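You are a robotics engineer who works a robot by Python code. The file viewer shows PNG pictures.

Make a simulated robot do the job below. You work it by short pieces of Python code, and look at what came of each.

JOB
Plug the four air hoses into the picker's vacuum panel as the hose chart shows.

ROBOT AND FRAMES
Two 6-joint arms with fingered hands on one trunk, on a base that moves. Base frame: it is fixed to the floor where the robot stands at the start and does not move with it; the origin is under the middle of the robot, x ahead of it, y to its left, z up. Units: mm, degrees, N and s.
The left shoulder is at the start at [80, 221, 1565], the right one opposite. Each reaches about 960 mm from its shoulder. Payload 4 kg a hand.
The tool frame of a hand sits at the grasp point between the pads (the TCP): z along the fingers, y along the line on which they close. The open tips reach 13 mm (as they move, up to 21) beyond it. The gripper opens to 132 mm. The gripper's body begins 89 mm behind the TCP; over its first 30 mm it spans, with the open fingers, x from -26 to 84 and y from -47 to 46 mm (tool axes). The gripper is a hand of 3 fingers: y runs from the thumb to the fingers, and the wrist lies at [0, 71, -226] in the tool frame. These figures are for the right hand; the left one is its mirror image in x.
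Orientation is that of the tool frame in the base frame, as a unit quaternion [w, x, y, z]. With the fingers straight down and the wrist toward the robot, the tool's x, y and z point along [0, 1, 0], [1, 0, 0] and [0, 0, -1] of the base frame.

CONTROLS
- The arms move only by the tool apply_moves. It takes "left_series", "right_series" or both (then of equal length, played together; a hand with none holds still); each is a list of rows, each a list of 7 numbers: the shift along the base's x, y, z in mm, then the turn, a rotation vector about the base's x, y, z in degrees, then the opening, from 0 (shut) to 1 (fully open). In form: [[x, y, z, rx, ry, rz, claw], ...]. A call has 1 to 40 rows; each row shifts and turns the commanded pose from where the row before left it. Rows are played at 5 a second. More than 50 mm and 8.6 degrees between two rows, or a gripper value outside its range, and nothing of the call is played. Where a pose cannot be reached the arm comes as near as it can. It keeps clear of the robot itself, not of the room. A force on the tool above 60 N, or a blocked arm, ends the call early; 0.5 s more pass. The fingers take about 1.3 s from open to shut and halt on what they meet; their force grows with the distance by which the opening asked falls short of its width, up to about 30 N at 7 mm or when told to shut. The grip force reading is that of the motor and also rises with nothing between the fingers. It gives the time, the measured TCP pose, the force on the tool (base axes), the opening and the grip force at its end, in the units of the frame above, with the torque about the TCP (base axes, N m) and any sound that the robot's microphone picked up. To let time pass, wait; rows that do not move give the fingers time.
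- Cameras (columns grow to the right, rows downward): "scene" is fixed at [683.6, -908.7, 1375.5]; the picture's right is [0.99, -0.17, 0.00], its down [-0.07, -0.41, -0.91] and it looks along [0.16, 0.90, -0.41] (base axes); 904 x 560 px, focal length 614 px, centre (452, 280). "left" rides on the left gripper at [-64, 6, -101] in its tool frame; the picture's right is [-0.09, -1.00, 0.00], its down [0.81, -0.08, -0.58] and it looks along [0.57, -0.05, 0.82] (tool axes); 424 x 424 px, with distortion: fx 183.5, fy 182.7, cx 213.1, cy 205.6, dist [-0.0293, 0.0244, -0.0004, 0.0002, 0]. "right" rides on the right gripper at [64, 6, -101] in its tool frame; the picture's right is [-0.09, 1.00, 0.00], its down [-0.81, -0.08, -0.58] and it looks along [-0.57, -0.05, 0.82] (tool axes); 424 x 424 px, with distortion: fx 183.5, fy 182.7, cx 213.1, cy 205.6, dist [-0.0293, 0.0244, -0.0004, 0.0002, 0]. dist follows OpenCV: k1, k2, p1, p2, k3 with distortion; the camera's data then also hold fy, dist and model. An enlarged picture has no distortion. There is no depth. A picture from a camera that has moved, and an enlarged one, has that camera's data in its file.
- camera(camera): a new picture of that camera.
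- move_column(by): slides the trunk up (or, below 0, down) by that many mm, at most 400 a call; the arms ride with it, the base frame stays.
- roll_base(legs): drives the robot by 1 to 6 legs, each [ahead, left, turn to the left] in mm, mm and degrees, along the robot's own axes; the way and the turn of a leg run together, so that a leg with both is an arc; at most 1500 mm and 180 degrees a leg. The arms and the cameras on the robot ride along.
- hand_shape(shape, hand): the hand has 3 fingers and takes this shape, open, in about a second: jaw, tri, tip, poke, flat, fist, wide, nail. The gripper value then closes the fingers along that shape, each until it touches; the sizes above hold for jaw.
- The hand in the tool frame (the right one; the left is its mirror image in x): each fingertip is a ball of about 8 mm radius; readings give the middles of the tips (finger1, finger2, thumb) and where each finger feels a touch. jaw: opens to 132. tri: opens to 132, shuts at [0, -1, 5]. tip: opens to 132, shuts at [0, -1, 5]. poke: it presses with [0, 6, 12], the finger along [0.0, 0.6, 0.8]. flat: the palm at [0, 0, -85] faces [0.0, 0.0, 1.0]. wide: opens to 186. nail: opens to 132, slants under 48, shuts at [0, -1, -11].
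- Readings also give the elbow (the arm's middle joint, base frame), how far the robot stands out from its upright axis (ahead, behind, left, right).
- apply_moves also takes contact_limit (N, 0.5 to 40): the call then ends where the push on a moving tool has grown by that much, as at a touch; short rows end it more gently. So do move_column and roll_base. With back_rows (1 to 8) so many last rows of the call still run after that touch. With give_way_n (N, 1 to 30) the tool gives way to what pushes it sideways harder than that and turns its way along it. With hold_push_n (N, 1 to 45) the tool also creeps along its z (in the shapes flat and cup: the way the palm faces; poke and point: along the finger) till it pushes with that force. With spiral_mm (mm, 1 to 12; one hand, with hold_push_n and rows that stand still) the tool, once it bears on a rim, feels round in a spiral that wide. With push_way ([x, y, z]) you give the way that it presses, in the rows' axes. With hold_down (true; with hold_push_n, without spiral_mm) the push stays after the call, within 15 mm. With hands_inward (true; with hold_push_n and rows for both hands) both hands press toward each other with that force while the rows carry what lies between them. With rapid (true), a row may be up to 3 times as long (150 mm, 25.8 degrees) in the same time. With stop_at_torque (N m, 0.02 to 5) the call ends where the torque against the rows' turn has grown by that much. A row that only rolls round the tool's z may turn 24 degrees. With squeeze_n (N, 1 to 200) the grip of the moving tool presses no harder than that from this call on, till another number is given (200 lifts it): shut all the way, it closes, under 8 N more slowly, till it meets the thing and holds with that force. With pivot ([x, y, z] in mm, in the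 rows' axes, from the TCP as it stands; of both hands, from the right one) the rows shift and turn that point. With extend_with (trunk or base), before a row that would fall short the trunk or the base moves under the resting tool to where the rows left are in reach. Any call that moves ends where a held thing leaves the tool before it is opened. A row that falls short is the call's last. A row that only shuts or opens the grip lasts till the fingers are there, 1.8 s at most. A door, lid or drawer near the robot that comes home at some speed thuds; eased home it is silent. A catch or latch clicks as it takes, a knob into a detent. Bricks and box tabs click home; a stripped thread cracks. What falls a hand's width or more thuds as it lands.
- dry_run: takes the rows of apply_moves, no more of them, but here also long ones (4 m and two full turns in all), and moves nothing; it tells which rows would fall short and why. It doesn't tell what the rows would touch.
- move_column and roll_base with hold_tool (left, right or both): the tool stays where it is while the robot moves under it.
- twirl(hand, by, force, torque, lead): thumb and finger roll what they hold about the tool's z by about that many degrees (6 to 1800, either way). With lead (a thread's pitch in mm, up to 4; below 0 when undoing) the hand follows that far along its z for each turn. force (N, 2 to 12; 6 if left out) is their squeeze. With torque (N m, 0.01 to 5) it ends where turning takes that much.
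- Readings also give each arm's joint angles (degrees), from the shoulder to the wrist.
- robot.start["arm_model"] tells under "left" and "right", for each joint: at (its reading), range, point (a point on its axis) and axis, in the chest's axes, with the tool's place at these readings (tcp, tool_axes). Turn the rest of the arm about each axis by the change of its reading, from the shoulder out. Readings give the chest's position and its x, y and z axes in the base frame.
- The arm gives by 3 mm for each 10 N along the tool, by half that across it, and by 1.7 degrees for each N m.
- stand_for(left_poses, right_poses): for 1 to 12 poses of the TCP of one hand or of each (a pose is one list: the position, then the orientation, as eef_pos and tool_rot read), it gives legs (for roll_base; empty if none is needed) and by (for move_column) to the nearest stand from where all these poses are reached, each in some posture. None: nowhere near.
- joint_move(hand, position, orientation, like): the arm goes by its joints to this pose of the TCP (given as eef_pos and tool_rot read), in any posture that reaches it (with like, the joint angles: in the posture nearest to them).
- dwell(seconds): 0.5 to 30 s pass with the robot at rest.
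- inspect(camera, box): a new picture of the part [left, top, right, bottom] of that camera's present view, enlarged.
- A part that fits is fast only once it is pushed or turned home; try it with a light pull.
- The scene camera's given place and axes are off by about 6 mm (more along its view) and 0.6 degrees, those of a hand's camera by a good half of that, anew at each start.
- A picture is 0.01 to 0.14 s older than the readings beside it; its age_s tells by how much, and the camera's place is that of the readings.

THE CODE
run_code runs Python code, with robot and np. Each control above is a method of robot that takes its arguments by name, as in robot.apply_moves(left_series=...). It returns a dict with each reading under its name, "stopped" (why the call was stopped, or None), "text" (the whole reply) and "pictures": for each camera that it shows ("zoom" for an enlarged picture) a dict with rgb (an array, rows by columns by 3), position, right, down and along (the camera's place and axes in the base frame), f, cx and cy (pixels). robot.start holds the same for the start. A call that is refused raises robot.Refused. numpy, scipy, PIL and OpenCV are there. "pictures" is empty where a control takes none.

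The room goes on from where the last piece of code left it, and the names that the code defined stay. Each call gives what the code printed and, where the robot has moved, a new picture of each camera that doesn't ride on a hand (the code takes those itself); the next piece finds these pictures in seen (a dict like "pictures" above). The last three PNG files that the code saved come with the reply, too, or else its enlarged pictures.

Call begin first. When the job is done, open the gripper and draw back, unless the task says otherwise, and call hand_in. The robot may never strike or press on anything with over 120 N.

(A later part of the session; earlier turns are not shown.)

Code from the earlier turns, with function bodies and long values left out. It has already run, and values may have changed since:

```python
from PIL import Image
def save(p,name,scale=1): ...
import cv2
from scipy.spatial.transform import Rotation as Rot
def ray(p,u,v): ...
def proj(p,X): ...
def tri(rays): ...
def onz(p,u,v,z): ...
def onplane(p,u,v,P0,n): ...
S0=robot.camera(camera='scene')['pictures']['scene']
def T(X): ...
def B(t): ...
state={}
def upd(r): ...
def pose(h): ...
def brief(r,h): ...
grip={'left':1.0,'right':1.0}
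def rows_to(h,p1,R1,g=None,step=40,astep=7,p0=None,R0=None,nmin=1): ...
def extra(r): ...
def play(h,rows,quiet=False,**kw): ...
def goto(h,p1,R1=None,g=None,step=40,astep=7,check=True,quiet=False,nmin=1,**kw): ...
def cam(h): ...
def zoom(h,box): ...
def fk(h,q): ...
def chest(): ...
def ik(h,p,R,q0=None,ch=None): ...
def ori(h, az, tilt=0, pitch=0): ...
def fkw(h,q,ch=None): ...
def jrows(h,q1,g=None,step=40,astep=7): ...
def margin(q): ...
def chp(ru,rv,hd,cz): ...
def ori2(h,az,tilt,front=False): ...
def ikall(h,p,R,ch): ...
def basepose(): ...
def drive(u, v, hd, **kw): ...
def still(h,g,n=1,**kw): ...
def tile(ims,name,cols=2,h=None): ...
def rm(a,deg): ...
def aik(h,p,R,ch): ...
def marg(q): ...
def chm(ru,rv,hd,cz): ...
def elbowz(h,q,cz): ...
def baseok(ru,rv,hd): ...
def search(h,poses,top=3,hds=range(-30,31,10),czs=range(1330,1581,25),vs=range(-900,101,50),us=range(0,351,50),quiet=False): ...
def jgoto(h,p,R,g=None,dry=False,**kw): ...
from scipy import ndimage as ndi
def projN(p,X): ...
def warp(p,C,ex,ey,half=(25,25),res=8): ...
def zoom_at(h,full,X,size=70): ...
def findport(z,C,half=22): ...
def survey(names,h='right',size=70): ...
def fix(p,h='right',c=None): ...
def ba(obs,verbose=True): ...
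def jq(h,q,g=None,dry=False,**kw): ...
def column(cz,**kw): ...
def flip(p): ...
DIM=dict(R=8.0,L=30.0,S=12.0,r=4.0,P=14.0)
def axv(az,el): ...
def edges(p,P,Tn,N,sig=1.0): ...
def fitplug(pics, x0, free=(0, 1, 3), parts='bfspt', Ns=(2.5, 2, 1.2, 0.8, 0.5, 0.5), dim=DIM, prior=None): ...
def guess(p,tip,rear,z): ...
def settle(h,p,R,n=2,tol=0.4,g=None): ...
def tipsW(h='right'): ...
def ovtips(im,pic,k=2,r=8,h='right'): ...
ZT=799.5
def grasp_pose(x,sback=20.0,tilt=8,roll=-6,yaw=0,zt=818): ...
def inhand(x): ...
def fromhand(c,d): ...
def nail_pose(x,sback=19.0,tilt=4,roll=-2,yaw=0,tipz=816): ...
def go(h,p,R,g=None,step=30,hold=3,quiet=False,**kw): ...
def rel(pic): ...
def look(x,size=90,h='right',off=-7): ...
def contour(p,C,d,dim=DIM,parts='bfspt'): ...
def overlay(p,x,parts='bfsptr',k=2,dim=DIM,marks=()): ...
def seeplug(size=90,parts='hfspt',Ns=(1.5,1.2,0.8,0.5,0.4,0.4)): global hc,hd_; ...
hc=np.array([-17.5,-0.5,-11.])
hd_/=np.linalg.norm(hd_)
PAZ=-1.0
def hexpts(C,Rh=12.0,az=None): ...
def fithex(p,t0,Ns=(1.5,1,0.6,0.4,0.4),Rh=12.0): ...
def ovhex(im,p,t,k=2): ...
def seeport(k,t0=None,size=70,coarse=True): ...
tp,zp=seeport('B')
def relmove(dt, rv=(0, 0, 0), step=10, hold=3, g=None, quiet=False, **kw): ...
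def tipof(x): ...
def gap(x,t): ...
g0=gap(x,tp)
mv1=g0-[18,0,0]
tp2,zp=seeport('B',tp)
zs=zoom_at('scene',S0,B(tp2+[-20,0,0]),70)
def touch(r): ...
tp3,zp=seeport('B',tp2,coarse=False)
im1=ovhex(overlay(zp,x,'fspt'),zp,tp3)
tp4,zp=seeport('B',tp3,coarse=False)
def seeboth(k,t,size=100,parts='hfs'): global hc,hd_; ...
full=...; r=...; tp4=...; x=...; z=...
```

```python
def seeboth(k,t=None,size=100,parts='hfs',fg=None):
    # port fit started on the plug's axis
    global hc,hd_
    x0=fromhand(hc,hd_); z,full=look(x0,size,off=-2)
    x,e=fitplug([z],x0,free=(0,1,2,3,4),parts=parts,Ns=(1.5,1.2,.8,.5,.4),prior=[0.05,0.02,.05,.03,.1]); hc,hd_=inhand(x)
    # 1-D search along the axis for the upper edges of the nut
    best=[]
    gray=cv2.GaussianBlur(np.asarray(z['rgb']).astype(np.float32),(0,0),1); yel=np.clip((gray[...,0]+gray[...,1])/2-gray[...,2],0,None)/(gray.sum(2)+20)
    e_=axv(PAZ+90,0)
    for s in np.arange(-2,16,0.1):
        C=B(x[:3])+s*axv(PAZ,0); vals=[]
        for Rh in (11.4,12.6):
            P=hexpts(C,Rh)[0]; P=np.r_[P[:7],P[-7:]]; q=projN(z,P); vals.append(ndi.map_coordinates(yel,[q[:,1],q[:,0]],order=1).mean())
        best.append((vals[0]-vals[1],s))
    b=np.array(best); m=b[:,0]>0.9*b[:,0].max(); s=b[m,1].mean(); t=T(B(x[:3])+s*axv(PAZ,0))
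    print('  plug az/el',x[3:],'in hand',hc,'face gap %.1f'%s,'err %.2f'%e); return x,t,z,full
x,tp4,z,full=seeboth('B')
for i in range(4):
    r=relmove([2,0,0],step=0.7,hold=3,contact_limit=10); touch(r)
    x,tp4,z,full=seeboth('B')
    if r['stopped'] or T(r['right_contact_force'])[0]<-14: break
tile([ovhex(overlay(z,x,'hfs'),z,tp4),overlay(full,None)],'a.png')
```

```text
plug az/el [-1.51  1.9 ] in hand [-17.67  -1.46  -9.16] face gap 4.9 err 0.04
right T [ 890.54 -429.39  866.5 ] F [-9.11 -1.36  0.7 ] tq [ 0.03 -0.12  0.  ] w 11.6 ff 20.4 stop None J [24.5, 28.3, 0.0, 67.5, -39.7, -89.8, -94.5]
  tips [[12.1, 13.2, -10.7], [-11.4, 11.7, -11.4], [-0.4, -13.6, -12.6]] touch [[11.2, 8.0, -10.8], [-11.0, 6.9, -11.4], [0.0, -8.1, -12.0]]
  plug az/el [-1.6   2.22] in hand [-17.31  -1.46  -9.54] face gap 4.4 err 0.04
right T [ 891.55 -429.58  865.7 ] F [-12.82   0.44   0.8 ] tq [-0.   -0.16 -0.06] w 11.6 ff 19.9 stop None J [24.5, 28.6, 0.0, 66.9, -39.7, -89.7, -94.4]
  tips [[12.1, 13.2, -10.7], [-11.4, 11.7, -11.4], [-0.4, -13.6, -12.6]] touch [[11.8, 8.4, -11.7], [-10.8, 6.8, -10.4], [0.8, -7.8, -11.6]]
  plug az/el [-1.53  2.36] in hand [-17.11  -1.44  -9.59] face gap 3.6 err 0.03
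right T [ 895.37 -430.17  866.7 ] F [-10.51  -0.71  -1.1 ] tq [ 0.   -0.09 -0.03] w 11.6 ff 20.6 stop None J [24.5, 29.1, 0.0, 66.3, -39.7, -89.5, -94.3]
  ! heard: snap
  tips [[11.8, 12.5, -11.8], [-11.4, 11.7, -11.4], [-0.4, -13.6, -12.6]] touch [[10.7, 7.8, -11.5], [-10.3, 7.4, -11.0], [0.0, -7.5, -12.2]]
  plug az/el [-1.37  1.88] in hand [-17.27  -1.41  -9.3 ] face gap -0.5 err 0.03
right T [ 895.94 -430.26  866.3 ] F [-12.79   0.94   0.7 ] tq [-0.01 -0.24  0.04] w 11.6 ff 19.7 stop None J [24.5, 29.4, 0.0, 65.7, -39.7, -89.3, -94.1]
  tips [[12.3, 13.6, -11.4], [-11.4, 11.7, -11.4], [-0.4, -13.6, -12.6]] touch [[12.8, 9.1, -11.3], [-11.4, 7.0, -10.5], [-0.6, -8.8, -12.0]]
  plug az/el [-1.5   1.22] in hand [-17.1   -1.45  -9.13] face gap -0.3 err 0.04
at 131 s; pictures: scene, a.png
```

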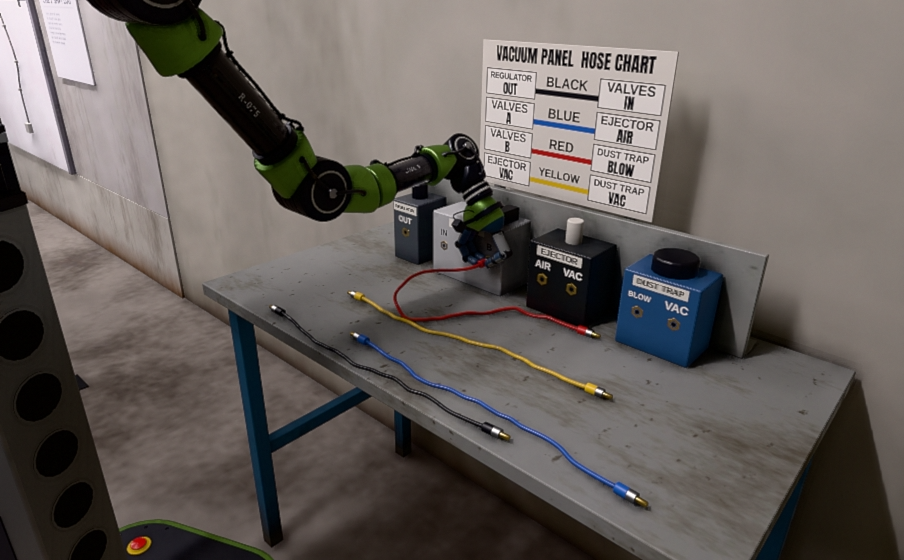

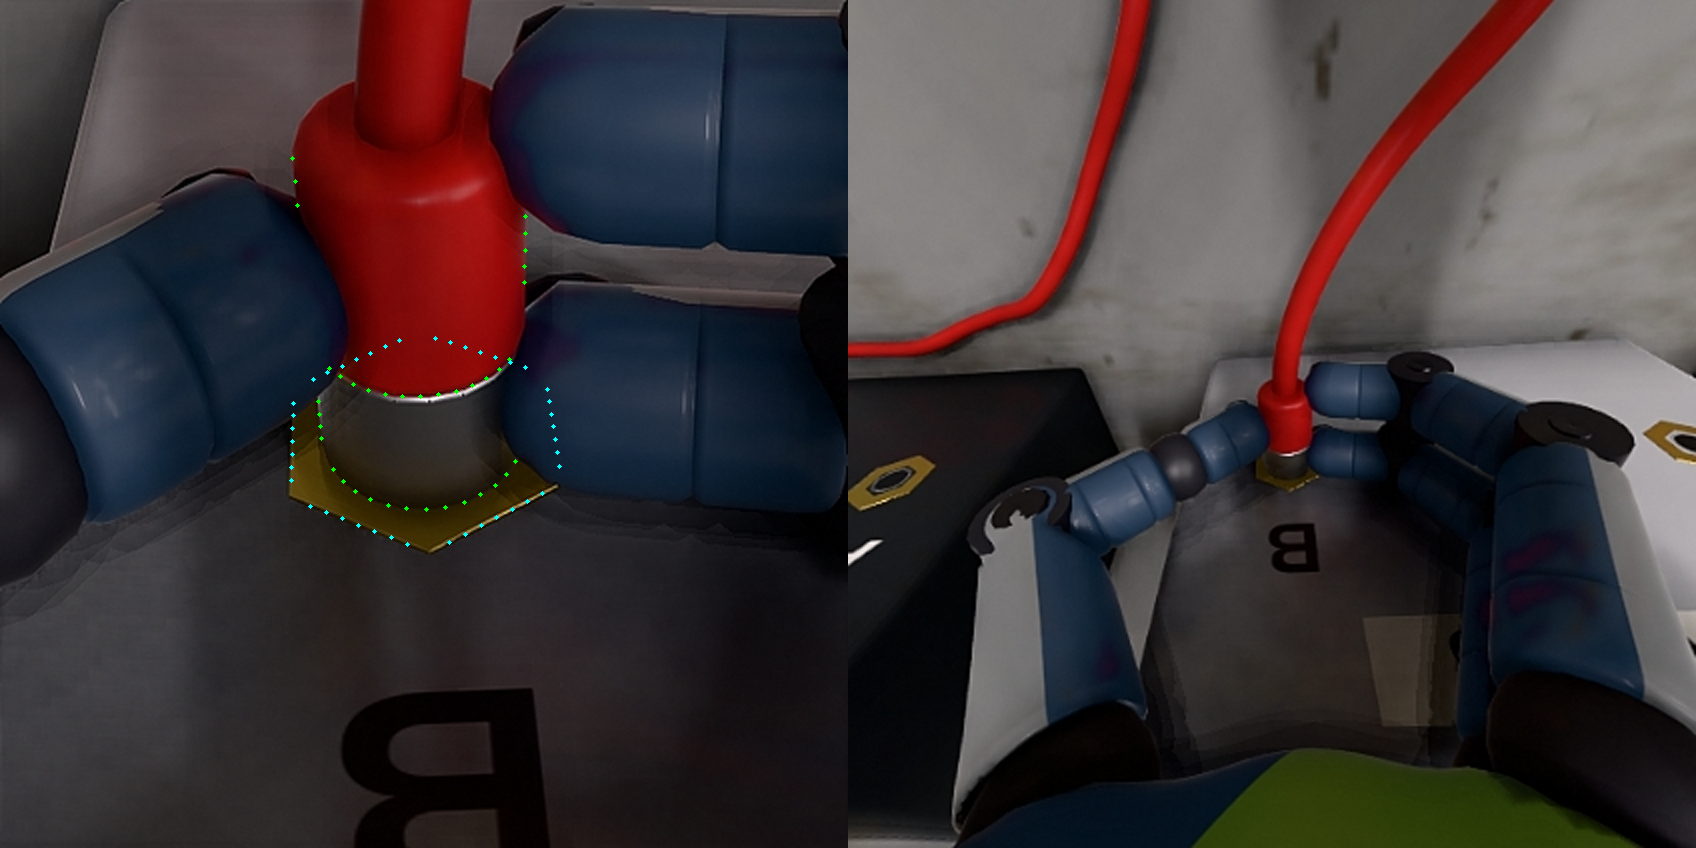

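```python
def fu(r): return T(r['right_contact_force'])
for i in range(10):
    r=relmove([-1.2,0,0],step=1.2,hold=3,quiet=True); f=fu(r); print(f,end=' ')
    if f[0]>3.0: break
print(); x,tp4,z,full=seeboth('B'); im1=ovhex(overlay(z,x,'hfs'),z,tp4)
r=relmove([1.5,0,0],hold=3)
still('right',0.24,1,quiet=True); r=still('right',0.24,2)
relmove([-8,0,0],hold=1,quiet=True)
r=relmove([-15,0,40],hold=2)
tile([im1,overlay(rel(cam('right')),None)],'a.png')
```

```text
[-8.34 -0.45 -0.2 ] [-8.27  0.41  1.8 ] [-5.57  1.15  0.2 ] [-2.29  0.23 -1.1 ] [-2.57  0.2  -1.  ] [ 1.61  1.92 -2.4 ] [ 7.68 -0.18 -2.7 ] 
  plug az/el [-1.66  0.95] in hand [-18.42  -1.38  -8.63] face gap -0.4 err 0.04
right T [ 894.81 -429.44  866.3 ] F [ 3.04 -0.73 -1.2 ] tq [-0.01  0.01  0.  ] w 11.4 ff 20.0 stop None J [24.5, 28.7, 0.0, 67.2, -39.7, -89.8, -94.5]
right T [ 893.58 -428.41  865.9 ] F [-0.33  0.54  0.  ] tq [ 0.01 -0.01  0.  ] w 31.6 ff 0.0 stop None J [24.5, 28.6, 0.0, 67.3, -39.7, -89.8, -94.6]
right T [ 871.03 -427.9   906.  ] F [0.05 0.22 0.7 ] tq [0. 0. 0.] w 31.6 ff 0.0 stop None J [24.6, 24.9, 0.0, 79.8, -40.0, -96.4, -100.2]
at 142 s; pictures: scene, a.png
```

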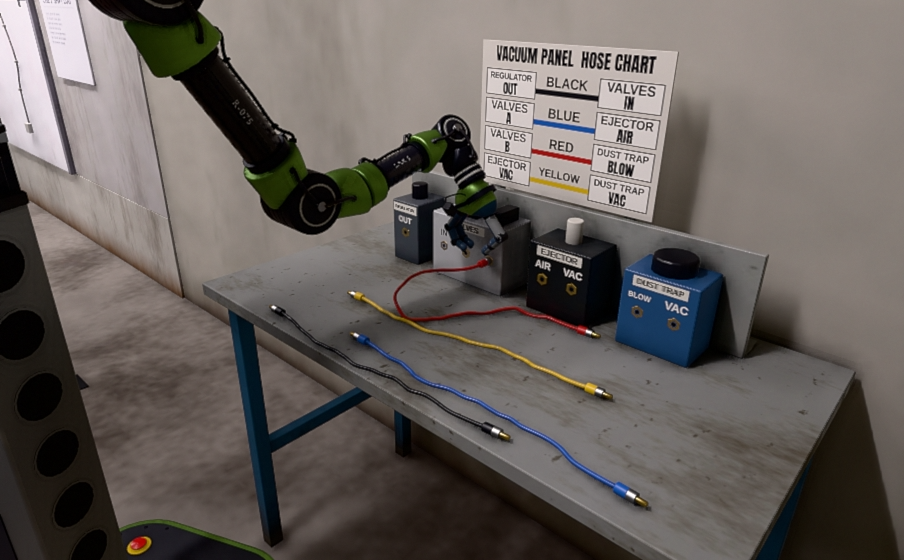

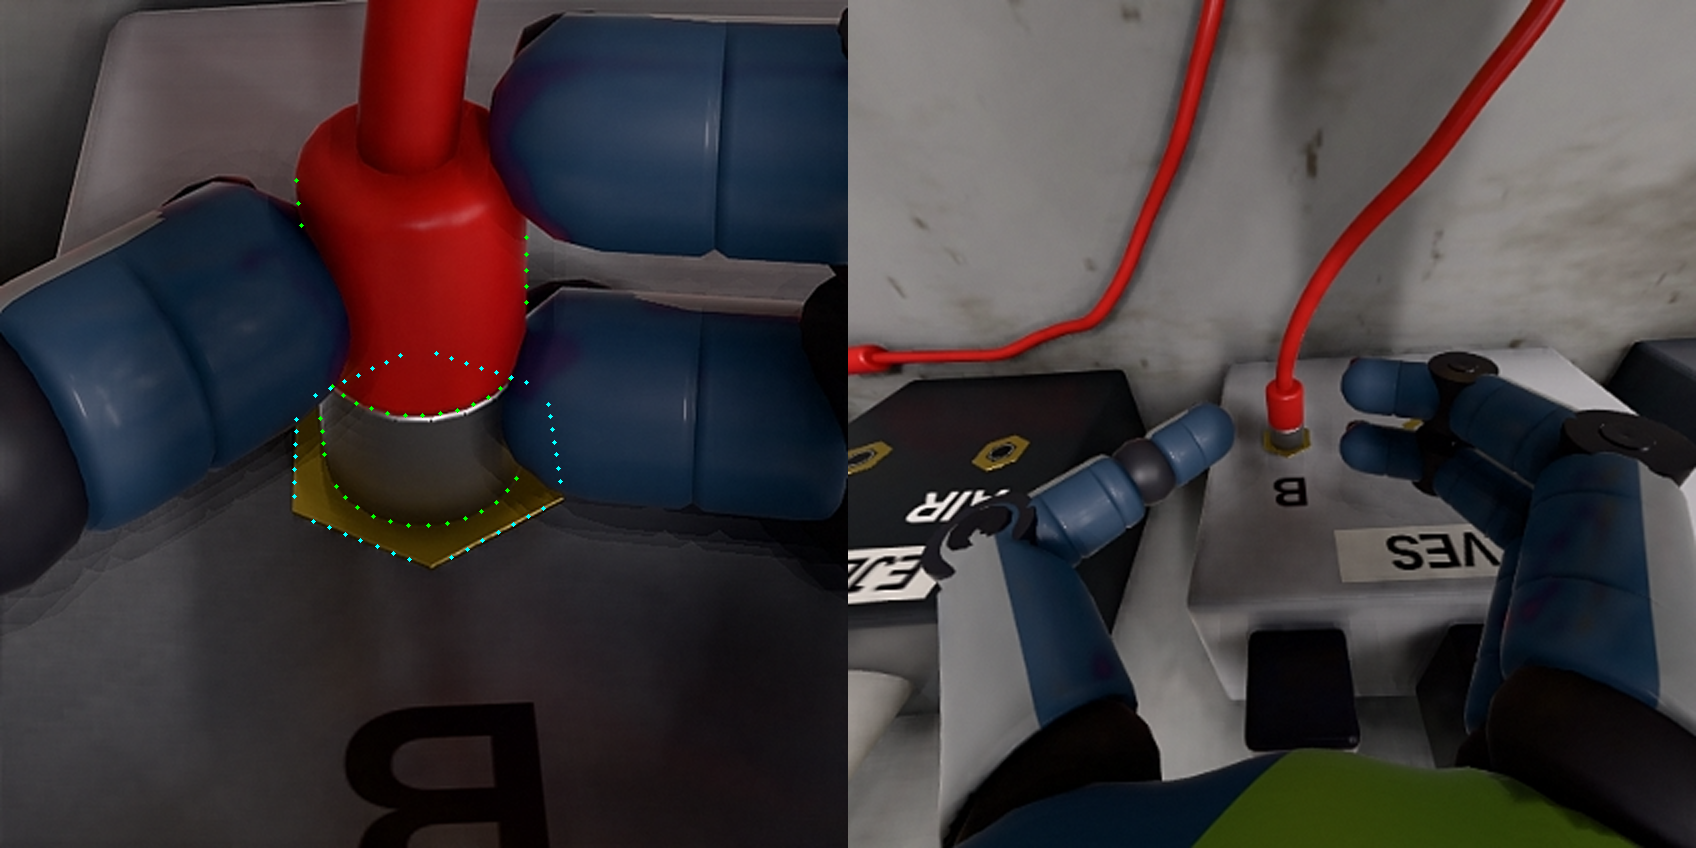

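```python
r=relmove([-110,-60,90],step=30,hold=2)
res=search('right',[((830,-700,800),-45,4),((830,-700,880),-45,4),((830,-770,866),0,3),((890,-770,866),0,3)],top=8,us=range(150,376,25),vs=range(-750,-250,25),hds=range(-30,31,10),czs=range(1330,1581,25))
F=rel(cam('right')); save(F,'a.png',2)
```

```text
right T [ 762.59 -488.07  995.  ] F [-1.19  0.61  0.3 ] tq [ 0.02  0.01 -0.03] w 31.6 ff 0.1 stop None J [33.4, 14.9, 0.0, 110.6, -40.3, -107.3, -120.2]
  right 17 (325, -300, 30, 1555) [[57, 11, 55, -40, -80, -59], [57, 6, 77, -39, -93, -69], [68, 5, 76, -35, -57, -114], [64, 13, 65, -38, -57, -108]]
  right 17 (325, -275, 30, 1555) [[60, 13, 52, -41, -78, -60], [60, 8, 74, -40, -90, -71], [71, 7, 73, -34, -55, -116], [66, 15, 61, -37, -55, -109]]
  right 17 (300, -300, 30, 1555) [[56, 16, 49, -40, -80, -57], [56, 9, 72, -39, -93, -67], [66, 8, 72, -36, -57, -111], [62, 17, 60, -39, -57, -105]]
  right 17 (350, -325, 30, 1580) [[56, 8, 55, -40, -78, -55], [56, 1, 78, -39, -91, -66], [68, 0, 77, -37, -54, -111], [63, 8, 67, -39, -56, -104]]
  right 17 (325, -325, 30, 1580) [[54, 12, 49, -39, -78, -53], [54, 5, 73, -38, -91, -64], [65, 3, 73, -38, -55, -108], [61, 12, 62, -40, -56, -102]]
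  right 17 (350, -350, 30, 1580) [[52, 6, 58, -39, -81, -53], [52, 0, 80, -38, -93, -63], [64, -2, 79, -38, -56, -108], [60, 6, 70, -40, -58, -102]]
  right 17 (375, -350, 30, 1580) [[54, 2, 62, -39, -81, -55], [54, -4, 83, -38, -92, -64], [67, -5, 82, -37, -55, -110], [62, 2, 74, -39, -57, -104]]
  right 17 (325, -350, 30, 1580) [[51, 10, 52, -38, -80, -51], [51, 3, 75, -38, -94, -62], [62, 1, 75, -39, -57, -105], [58, 10, 65, -40, -58, -100]]
at 144 s; pictures: scene, a.png
```

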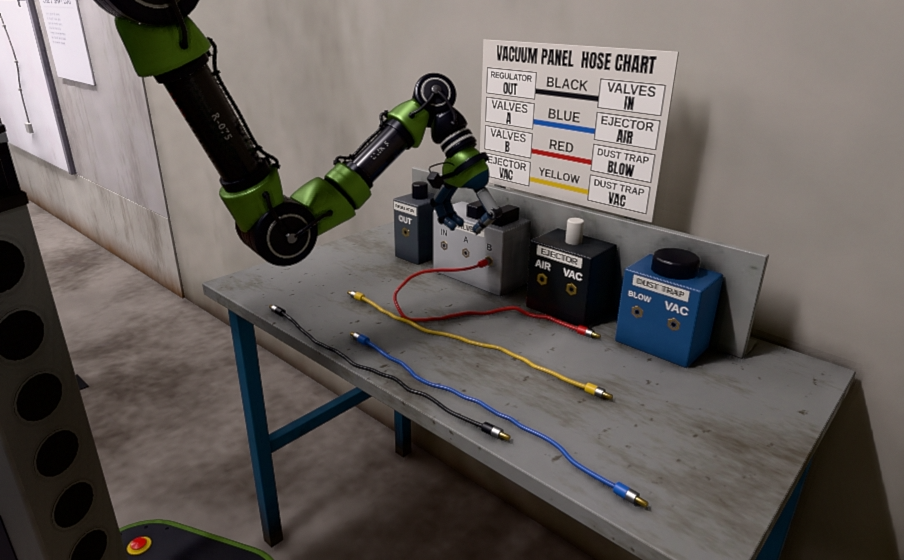

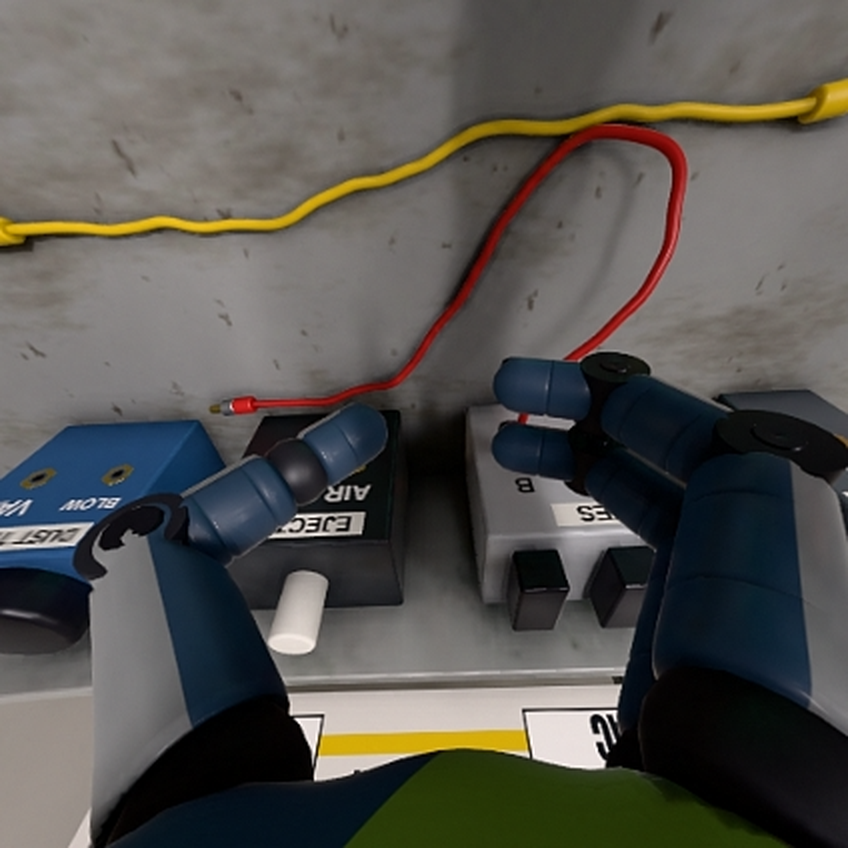

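```python
column(1555)
jq('right',[55,-5,0,105,-38,-90,-105])
drive(300,-300,30)
brief(state,'right')
r=upd(robot.hand_shape(shape='poke',hand='right')); grip['right']=1.0; print(r['right_fingertips'],r['right_grip_width'])
jgoto('right',B([800,-655,930]),ori('right',0,22))
F=rel(cam('right')); save(F,'a.png',2)
```

```text
chest [226.8, -2.1, 1554.7] None []
path [[761, -488, 1143], [742, -510, 1118], [720, -530, 1093], [697, -547, 1068], [671, -562, 1043], [644, -573, 1020], [616, -581, 996], [587, -585, 974], [587, -585, 974]]
right T [ 588.02 -582.7   976.9 ] F [ 0.91  0.15 -0.4 ] tq [-0.01 -0.02 -0.01] w 31.6 ff 0.1 stop None J [55.5, -5.0, 0.0, 105.7, -37.7, -90.6, -105.8]
base [ 299.4 -294.8   30.8] None []
right T [ 782.46 -658.39  977.6 ] F [ 0.03  0.5  -0.2 ] tq [-0.01  0.02  0.  ] w 31.6 ff 0.1 stop None J [55.5, -5.0, 0.0, 105.8, -37.7, -90.7, -105.9]
[[12.4, 14.5, -20.4], [-11.9, 13.4, -20.8], [0.4, 26.6, -11.9]] 0.0
q [  60.  -16.    0.  105.  -31.  -55. -101.] path [[783, -658, 978], [787, -662, 961], [792, -662, 947], [796, -659, 937], [800, -654, 930]]
right T [ 800.14 -651.94  930.  ] F [ 0.16 -1.05 -0.9 ] tq [-0.04  0.01 -0.01] w 0.0 ff 0.1 stop None J [60.6, -16.1, 0.0, 105.1, -30.2, -54.5, -102.1]
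at 154 s; pictures: scene, a.png
```

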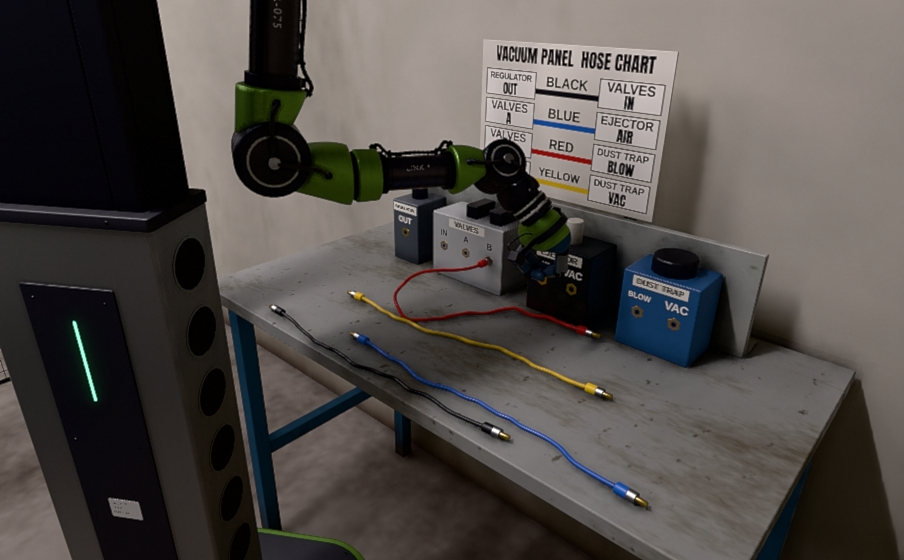

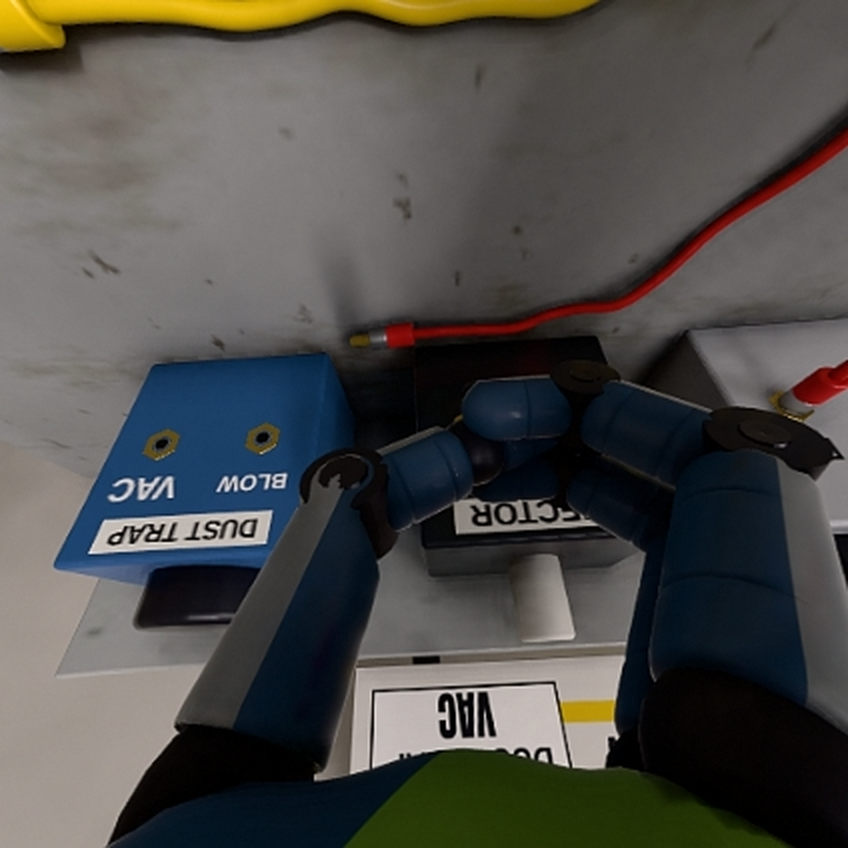

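```python
print(state['right_fingertips'],state['right_shape'])
r=still('right',0,1); print(r['right_fingertips'])
r=upd(robot.hand_shape(shape='jaw',hand='right')); r=upd(robot.hand_shape(shape='poke',hand='right'));print(r['right_fingertips'], extra(r))
r=upd(robot.dwell(seconds=1));print(r['right_fingertips'])
x=guess(F,(350/2,341/2),(414/2,334/2),ZT+8); z,full=look(x,60); x,e=fitplug([z],x); print(x,e)
for k,px in {'ejR':(416,345),'ejL':(596,336),'dtL':(325,352),'dtR':(155,364),'h1':(460,331),'h2':(520,327),'h3':(625,303)}.items(): print(k,T(onz(F,px[0]/2,px[1]/2,ZT+(3.5 if k[0]=='h' else 0))))
tile([overlay(z,x),overlay(full,None)],'a.png')
```

```text
[[12.2, 13.9, -22.2], [-12.1, 13.7, -21.9], [0.3, 26.9, -14.2]] poke
right T [ 800.22 -652.15  929.8 ] F [ 0.64 -0.8  -0.1 ] tq [ 0.01 -0.01  0.  ] w 0.0 ff 0.0 stop None J [60.7, -16.2, 0.0, 105.1, -30.2, -54.4, -102.1]
[[12.2, 13.9, -22.2], [-12.1, 13.7, -21.9], [0.3, 26.9, -14.2]]
[[12.4, 12.6, -19.6], [-12.8, 13.0, -19.9], [0.2, 24.7, -11.9]] []
[[11.8, 13.1, -20.9], [-11.5, 14.4, -20.8], [0.4, 25.4, -13.5]]
[ 889.65 -697.16  807.5   -86.49    0.  ] 0.06261891462344912
ejR [ 908.41 -666.58  799.5 ]
ejL [ 914.65 -527.2   799.5 ]
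dtL [ 907.67 -737.65  799.5 ]
dtR [ 904.89 -873.68  799.5 ]
h1 [ 893.87 -633.03  803.  ]
h2 [ 894.81 -589.31  803.  ]
h3 [ 879.98 -519.13  803.  ]
at 158 s; pictures: scene, a.png
```

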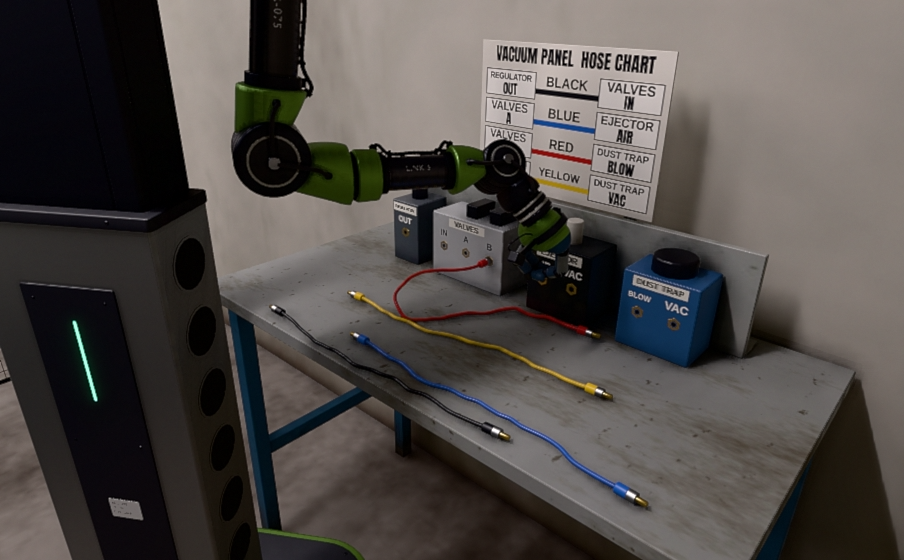

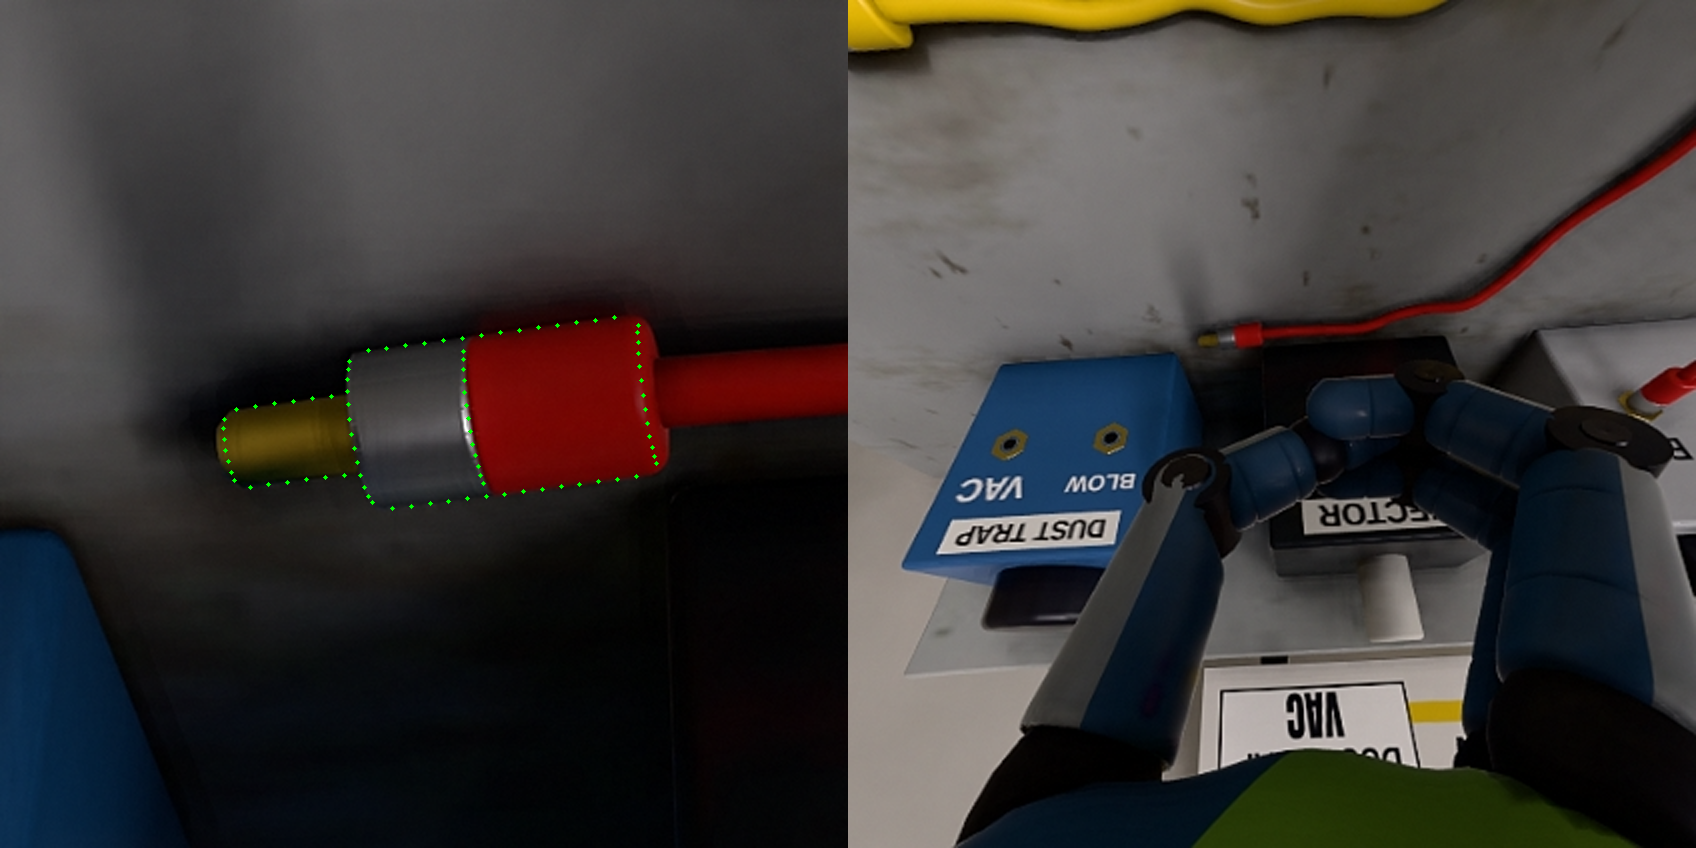

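```python
xr=x.copy()
r=upd(robot.hand_shape(shape='jaw',hand='right')); grip['right']=1.0; print(r['right_fingertips'])
TH=np.array([0,-75,4.])
hp={'f1':[21,74,8],'f2':[-21,74,8],'f2k':[-28,62,-40],'palm':[-26,46,-89],'palm2':[-26,-47,-89],'cam':[84,6,-89],'cam2':[84,-20,-89],'thk':[-14,-55,-45],'wr':[-55,71,-226],'mid':[-45,0,-140]}
for tl,ro in ((30,-25),(35,-30),(25,-25)):
    Rk=ori('right',0,tl)*Rot.from_euler('x',ro,degrees=True)
    for tt in ((914,-690,812),(800,-640,812)):
        p=B(tt)-Rk.apply(TH); print(tl,ro,T(p),aik('right',p,Rk,chest())[:1])
    p=B((914,-690,812))-Rk.apply(TH)
    print({k:T(p+Rk.apply(v)).round().astype(int).tolist() for k,v in hp.items()})
```

```text
[[12.5, 71.7, 5.7], [-11.7, 71.0, 6.4], [-0.4, -67.4, 8.4]]
30 -25 [ 896.34 -623.72  842.59] [array([  64.51,    1.96,    0.  ,   70.87,    4.8 ,  -39.94, -122.81])]
30 -25 [ 782.34 -573.72  842.59] [array([  69.71,  -16.41,    0.  ,   88.77,    9.19,  -40.08, -130.56])]
{'f1': [866, -553, 853], 'f2': [903, -553, 874], 'f2k': [889, -584, 911], 'palm': [869, -620, 942], 'palm2': [888, -704, 908], 'cam': [782, -656, 873], 'cam2': [787, -679, 863], 'thk': [900, -693, 865], 'wr': [827, -655, 1073], 'mid': [872, -683, 975]}
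35 -30 [ 890.5  -627.05  845.56] [array([  69.43,    2.32,    0.  ,   68.44,   20.51,  -38.47, -138.28])]
35 -30 [ 776.5  -577.05  845.56] [array([  77.04,  -15.59,    0.  ,   86.1 ,   26.04,  -41.09, -148.74])]
{'f1': [856, -559, 858], 'f2': [890, -559, 882], 'f2k': [876, -593, 915], 'palm': [854, -632, 942], 'palm2': [881, -712, 904], 'cam': [776, -666, 863], 'cam2': [783, -689, 852], 'thk': [895, -697, 863], 'wr': [803, -679, 1067], 'mid': [858, -697, 971]}
25 -25 [ 899.07 -623.72  844.01] [array([  62.78,    4.1 ,    0.  ,   70.3 ,   -0.22,  -45.59, -118.88])]
25 -25 [ 785.07 -573.72  844.01] [array([  66.84,  -14.69,    0.  ,   89.35,    2.5 ,  -45.94, -124.34])]
{'f1': [870, -553, 857], 'f2': [908, -553, 875], 'f2k': [898, -584, 912], 'palm': [880, -620, 946], 'palm2': [897, -704, 910], 'cam': [788, -656, 884], 'cam2': [792, -679, 874], 'thk': [904, -693, 866], 'wr': [850, -655, 1080], 'mid': [886, -683, 978]}
at 159 s; pictures: scene
```

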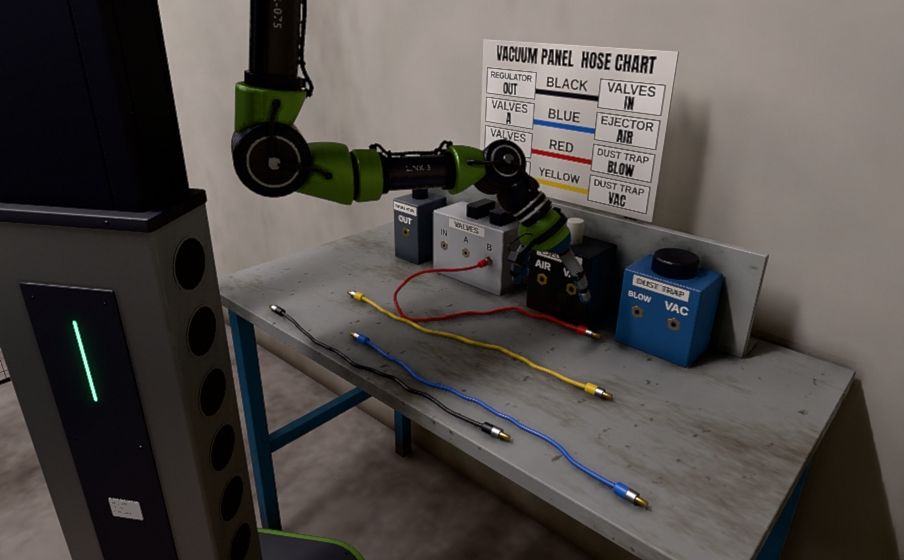

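```python
Rk=ori('right',0,35)*Rot.from_euler('x',-30,degrees=True)
def thumb(t,R=None,**kw):
    R=Rk if R is None else R
    r=go('right',B(t)-R.apply(TH),R,**kw); print('   thumb at',T(tipsW()[2]),r.get('right_touch')); return r
jgoto('right',B((840,-688,880))-Rk.apply(TH),Rk)
thumb((885,-688,840),step=10,contact_limit=4)
F=rel(cam('right')); 
zs=zoom_at('scene',S0,B((890,-690,830)),110)
tile([ovtips(overlay(F,xr),F)],'a.png',cols=1); save(zs,'b.png')
```

```text
q [  78.  -10.    0.   93.   22.  -53. -143.] path [[800, -652, 930], [799, -643, 917], [799, -634, 909], [802, -628, 904], [806, -623, 904], [811, -621, 907], [817, -623, 913]]
right T [ 816.8  -624.15  909.9 ] F [-0.02  0.28  0.2 ] tq [-0.    0.01 -0.01] w 131.8 ff 0.0 stop None J [78.7, -10.0, 0.0, 93.3, 22.3, -53.1, -143.7]
right T [ 860.35 -625.45  875.2 ] F [-0.51 -0.61  0.2 ] tq [ 0.02 -0.01 -0.02] w 131.8 ff 0.0 stop None J [73.2, -3.7, 0.0, 80.8, 20.8, -45.4, -139.9]
   thumb at [ 883.13 -689.08  841.55] None
at 164 s; pictures: scene, a.png, b.png
```

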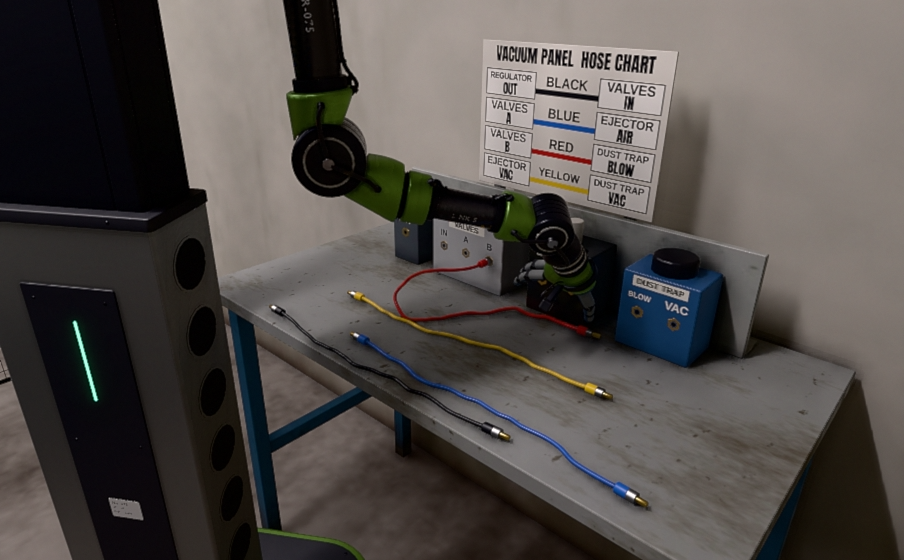

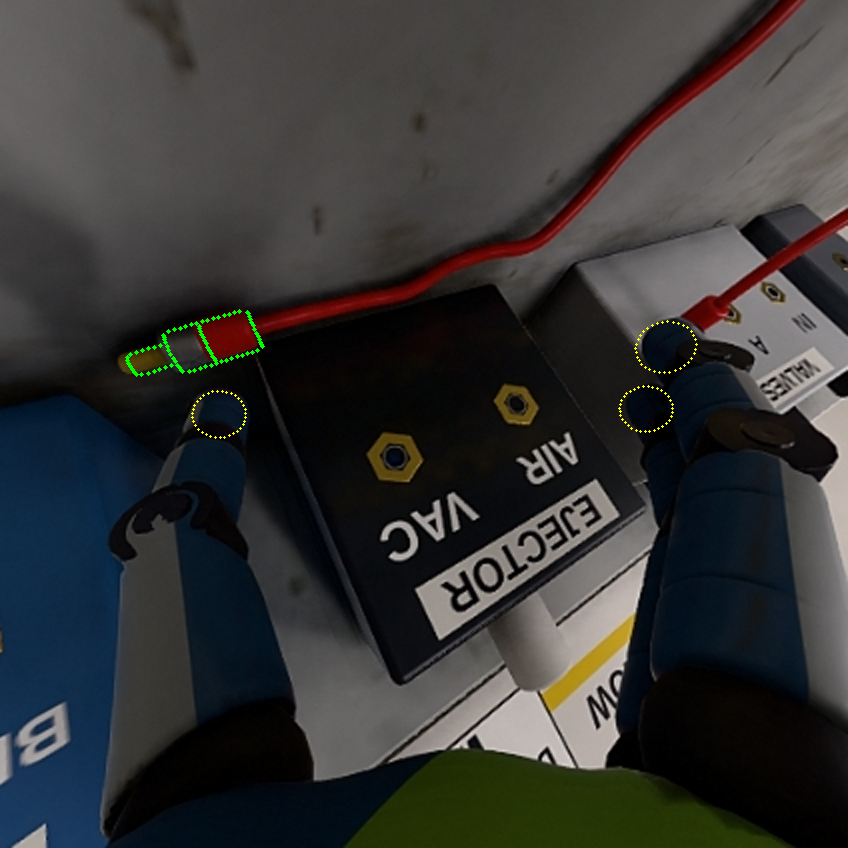

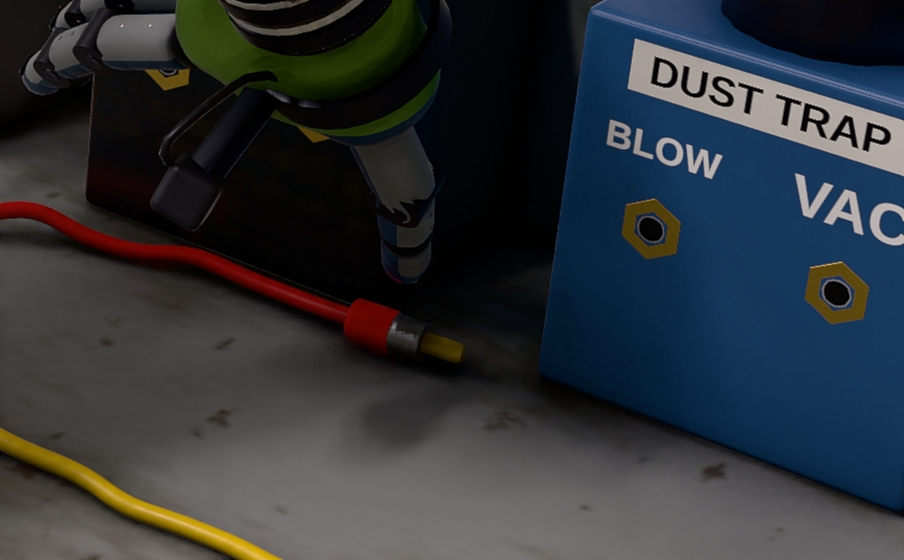

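```python
thumb((913,-686,828),step=6,contact_limit=4,hold=2)
thumb((915,-686,812.5),step=4,contact_limit=3,hold=2)
zs1=zoom_at('scene',S0,B((880,-690,830)),110)
thumb((865,-686,812.5),step=5,contact_limit=5,hold=2)
F=rel(cam('right')); zs=zoom_at('scene',S0,B((860,-690,830)),110)
tile([ovtips(overlay(F,None),F)],'a.png',cols=1); tile([zs1,zs],'b.png',cols=1,h=420)
```

```text
right T [ 888.08 -622.74  860.9 ] F [0.01 0.64 0.3 ] tq [ 0.03  0.02 -0.02] w 131.8 ff 0.0 stop None J [70.2, 0.5, 0.0, 73.7, 20.1, -42.1, -137.4]
   thumb at [ 910.68 -686.    826.44] None
right T [ 892.5 -623.7  847.2] F [ 0.63  0.91 -0.1 ] tq [-0.02  0.04 -0.01] w 131.8 ff 0.0 stop None J [69.8, 1.9, 0.0, 69.5, 21.3, -39.1, -139.1]
   thumb at [ 915.87 -686.92  813.17] None
right T [ 841.13 -621.6   846.1 ] F [ 0.98 -0.69 -0.3 ] tq [-0.03  0.01 -0.02] w 131.8 ff 0.0 stop None J [74.9, -4.3, 0.0, 76.3, 24.0, -41.5, -145.5]
   thumb at [ 864.28 -685.06  812.39] None
at 170 s; pictures: scene, a.png, b.png
```

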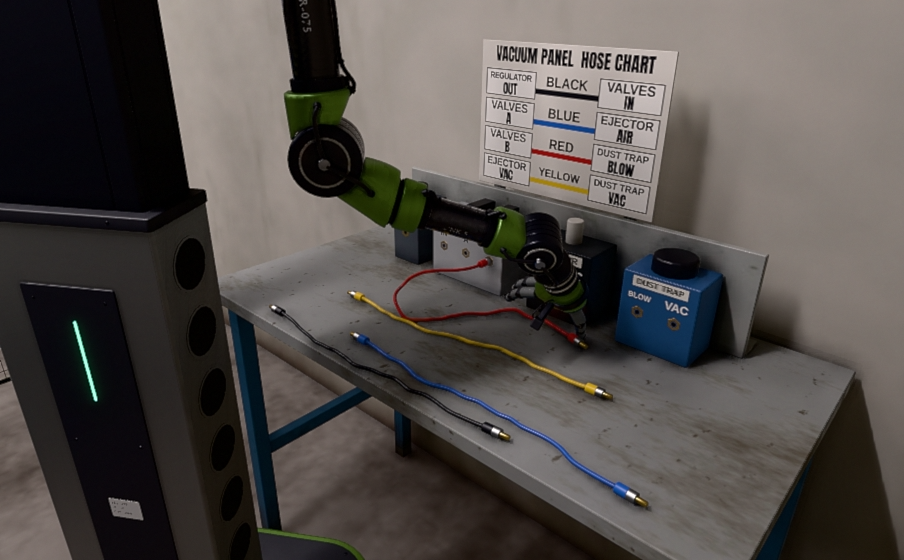

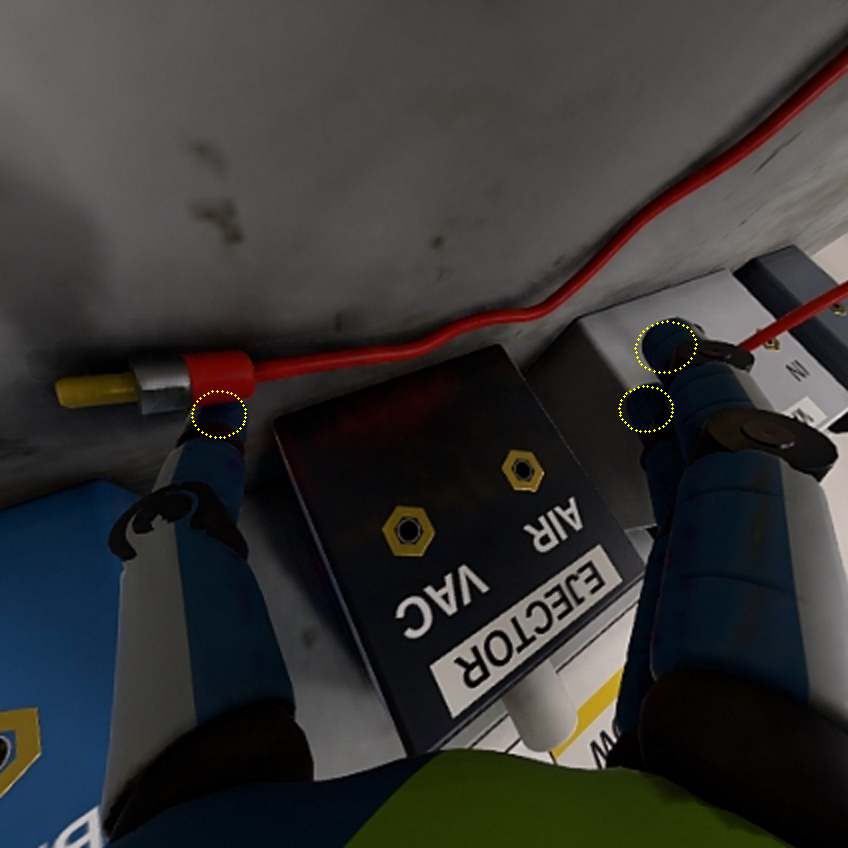

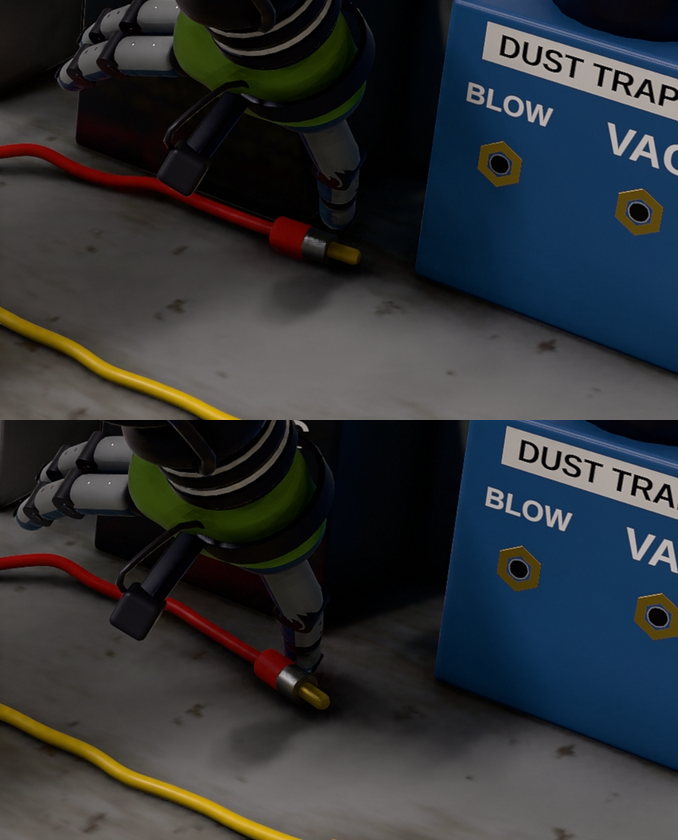

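```python
for px in ((260,371),(340,361),(410,349),(480,320),(540,311)): print(T(onz(F,px[0]/2,px[1]/2,ZT+4)))
thumb((876,-684,815),step=6,hold=0,quiet=True)
thumb((876,-684,850),step=12,hold=0,quiet=True)
Rk=ori('right',0,22)*Rot.from_euler('x',-28,degrees=True)
thumb((880,-615,845),step=15,contact_limit=4,hold=2)
F=rel(cam('right'))
tile([ovtips(overlay(F,None),F)],'a.png',cols=1)
```

```text
[ 859.02 -668.23  803.5 ]
[ 869.32 -637.86  803.5 ]
[ 878.13 -603.13  803.5 ]
[ 871.62 -565.24  803.5 ]
[ 882.27 -518.23  803.5 ]
   thumb at [ 875.18 -684.45  814.49] None
   thumb at [ 875.   -685.39  849.13] None
right T [ 866.14 -549.63  880.3 ] F [ 0.24 -0.33 -0.7 ] tq [ 0.   -0.01  0.02] w 131.8 ff 0.1 stop None J [56.9, -5.8, 0.0, 88.6, -1.2, -57.6, -113.9]
   thumb at [ 880.6  -614.29  844.09] None
at 176 s; pictures: scene, a.png
```

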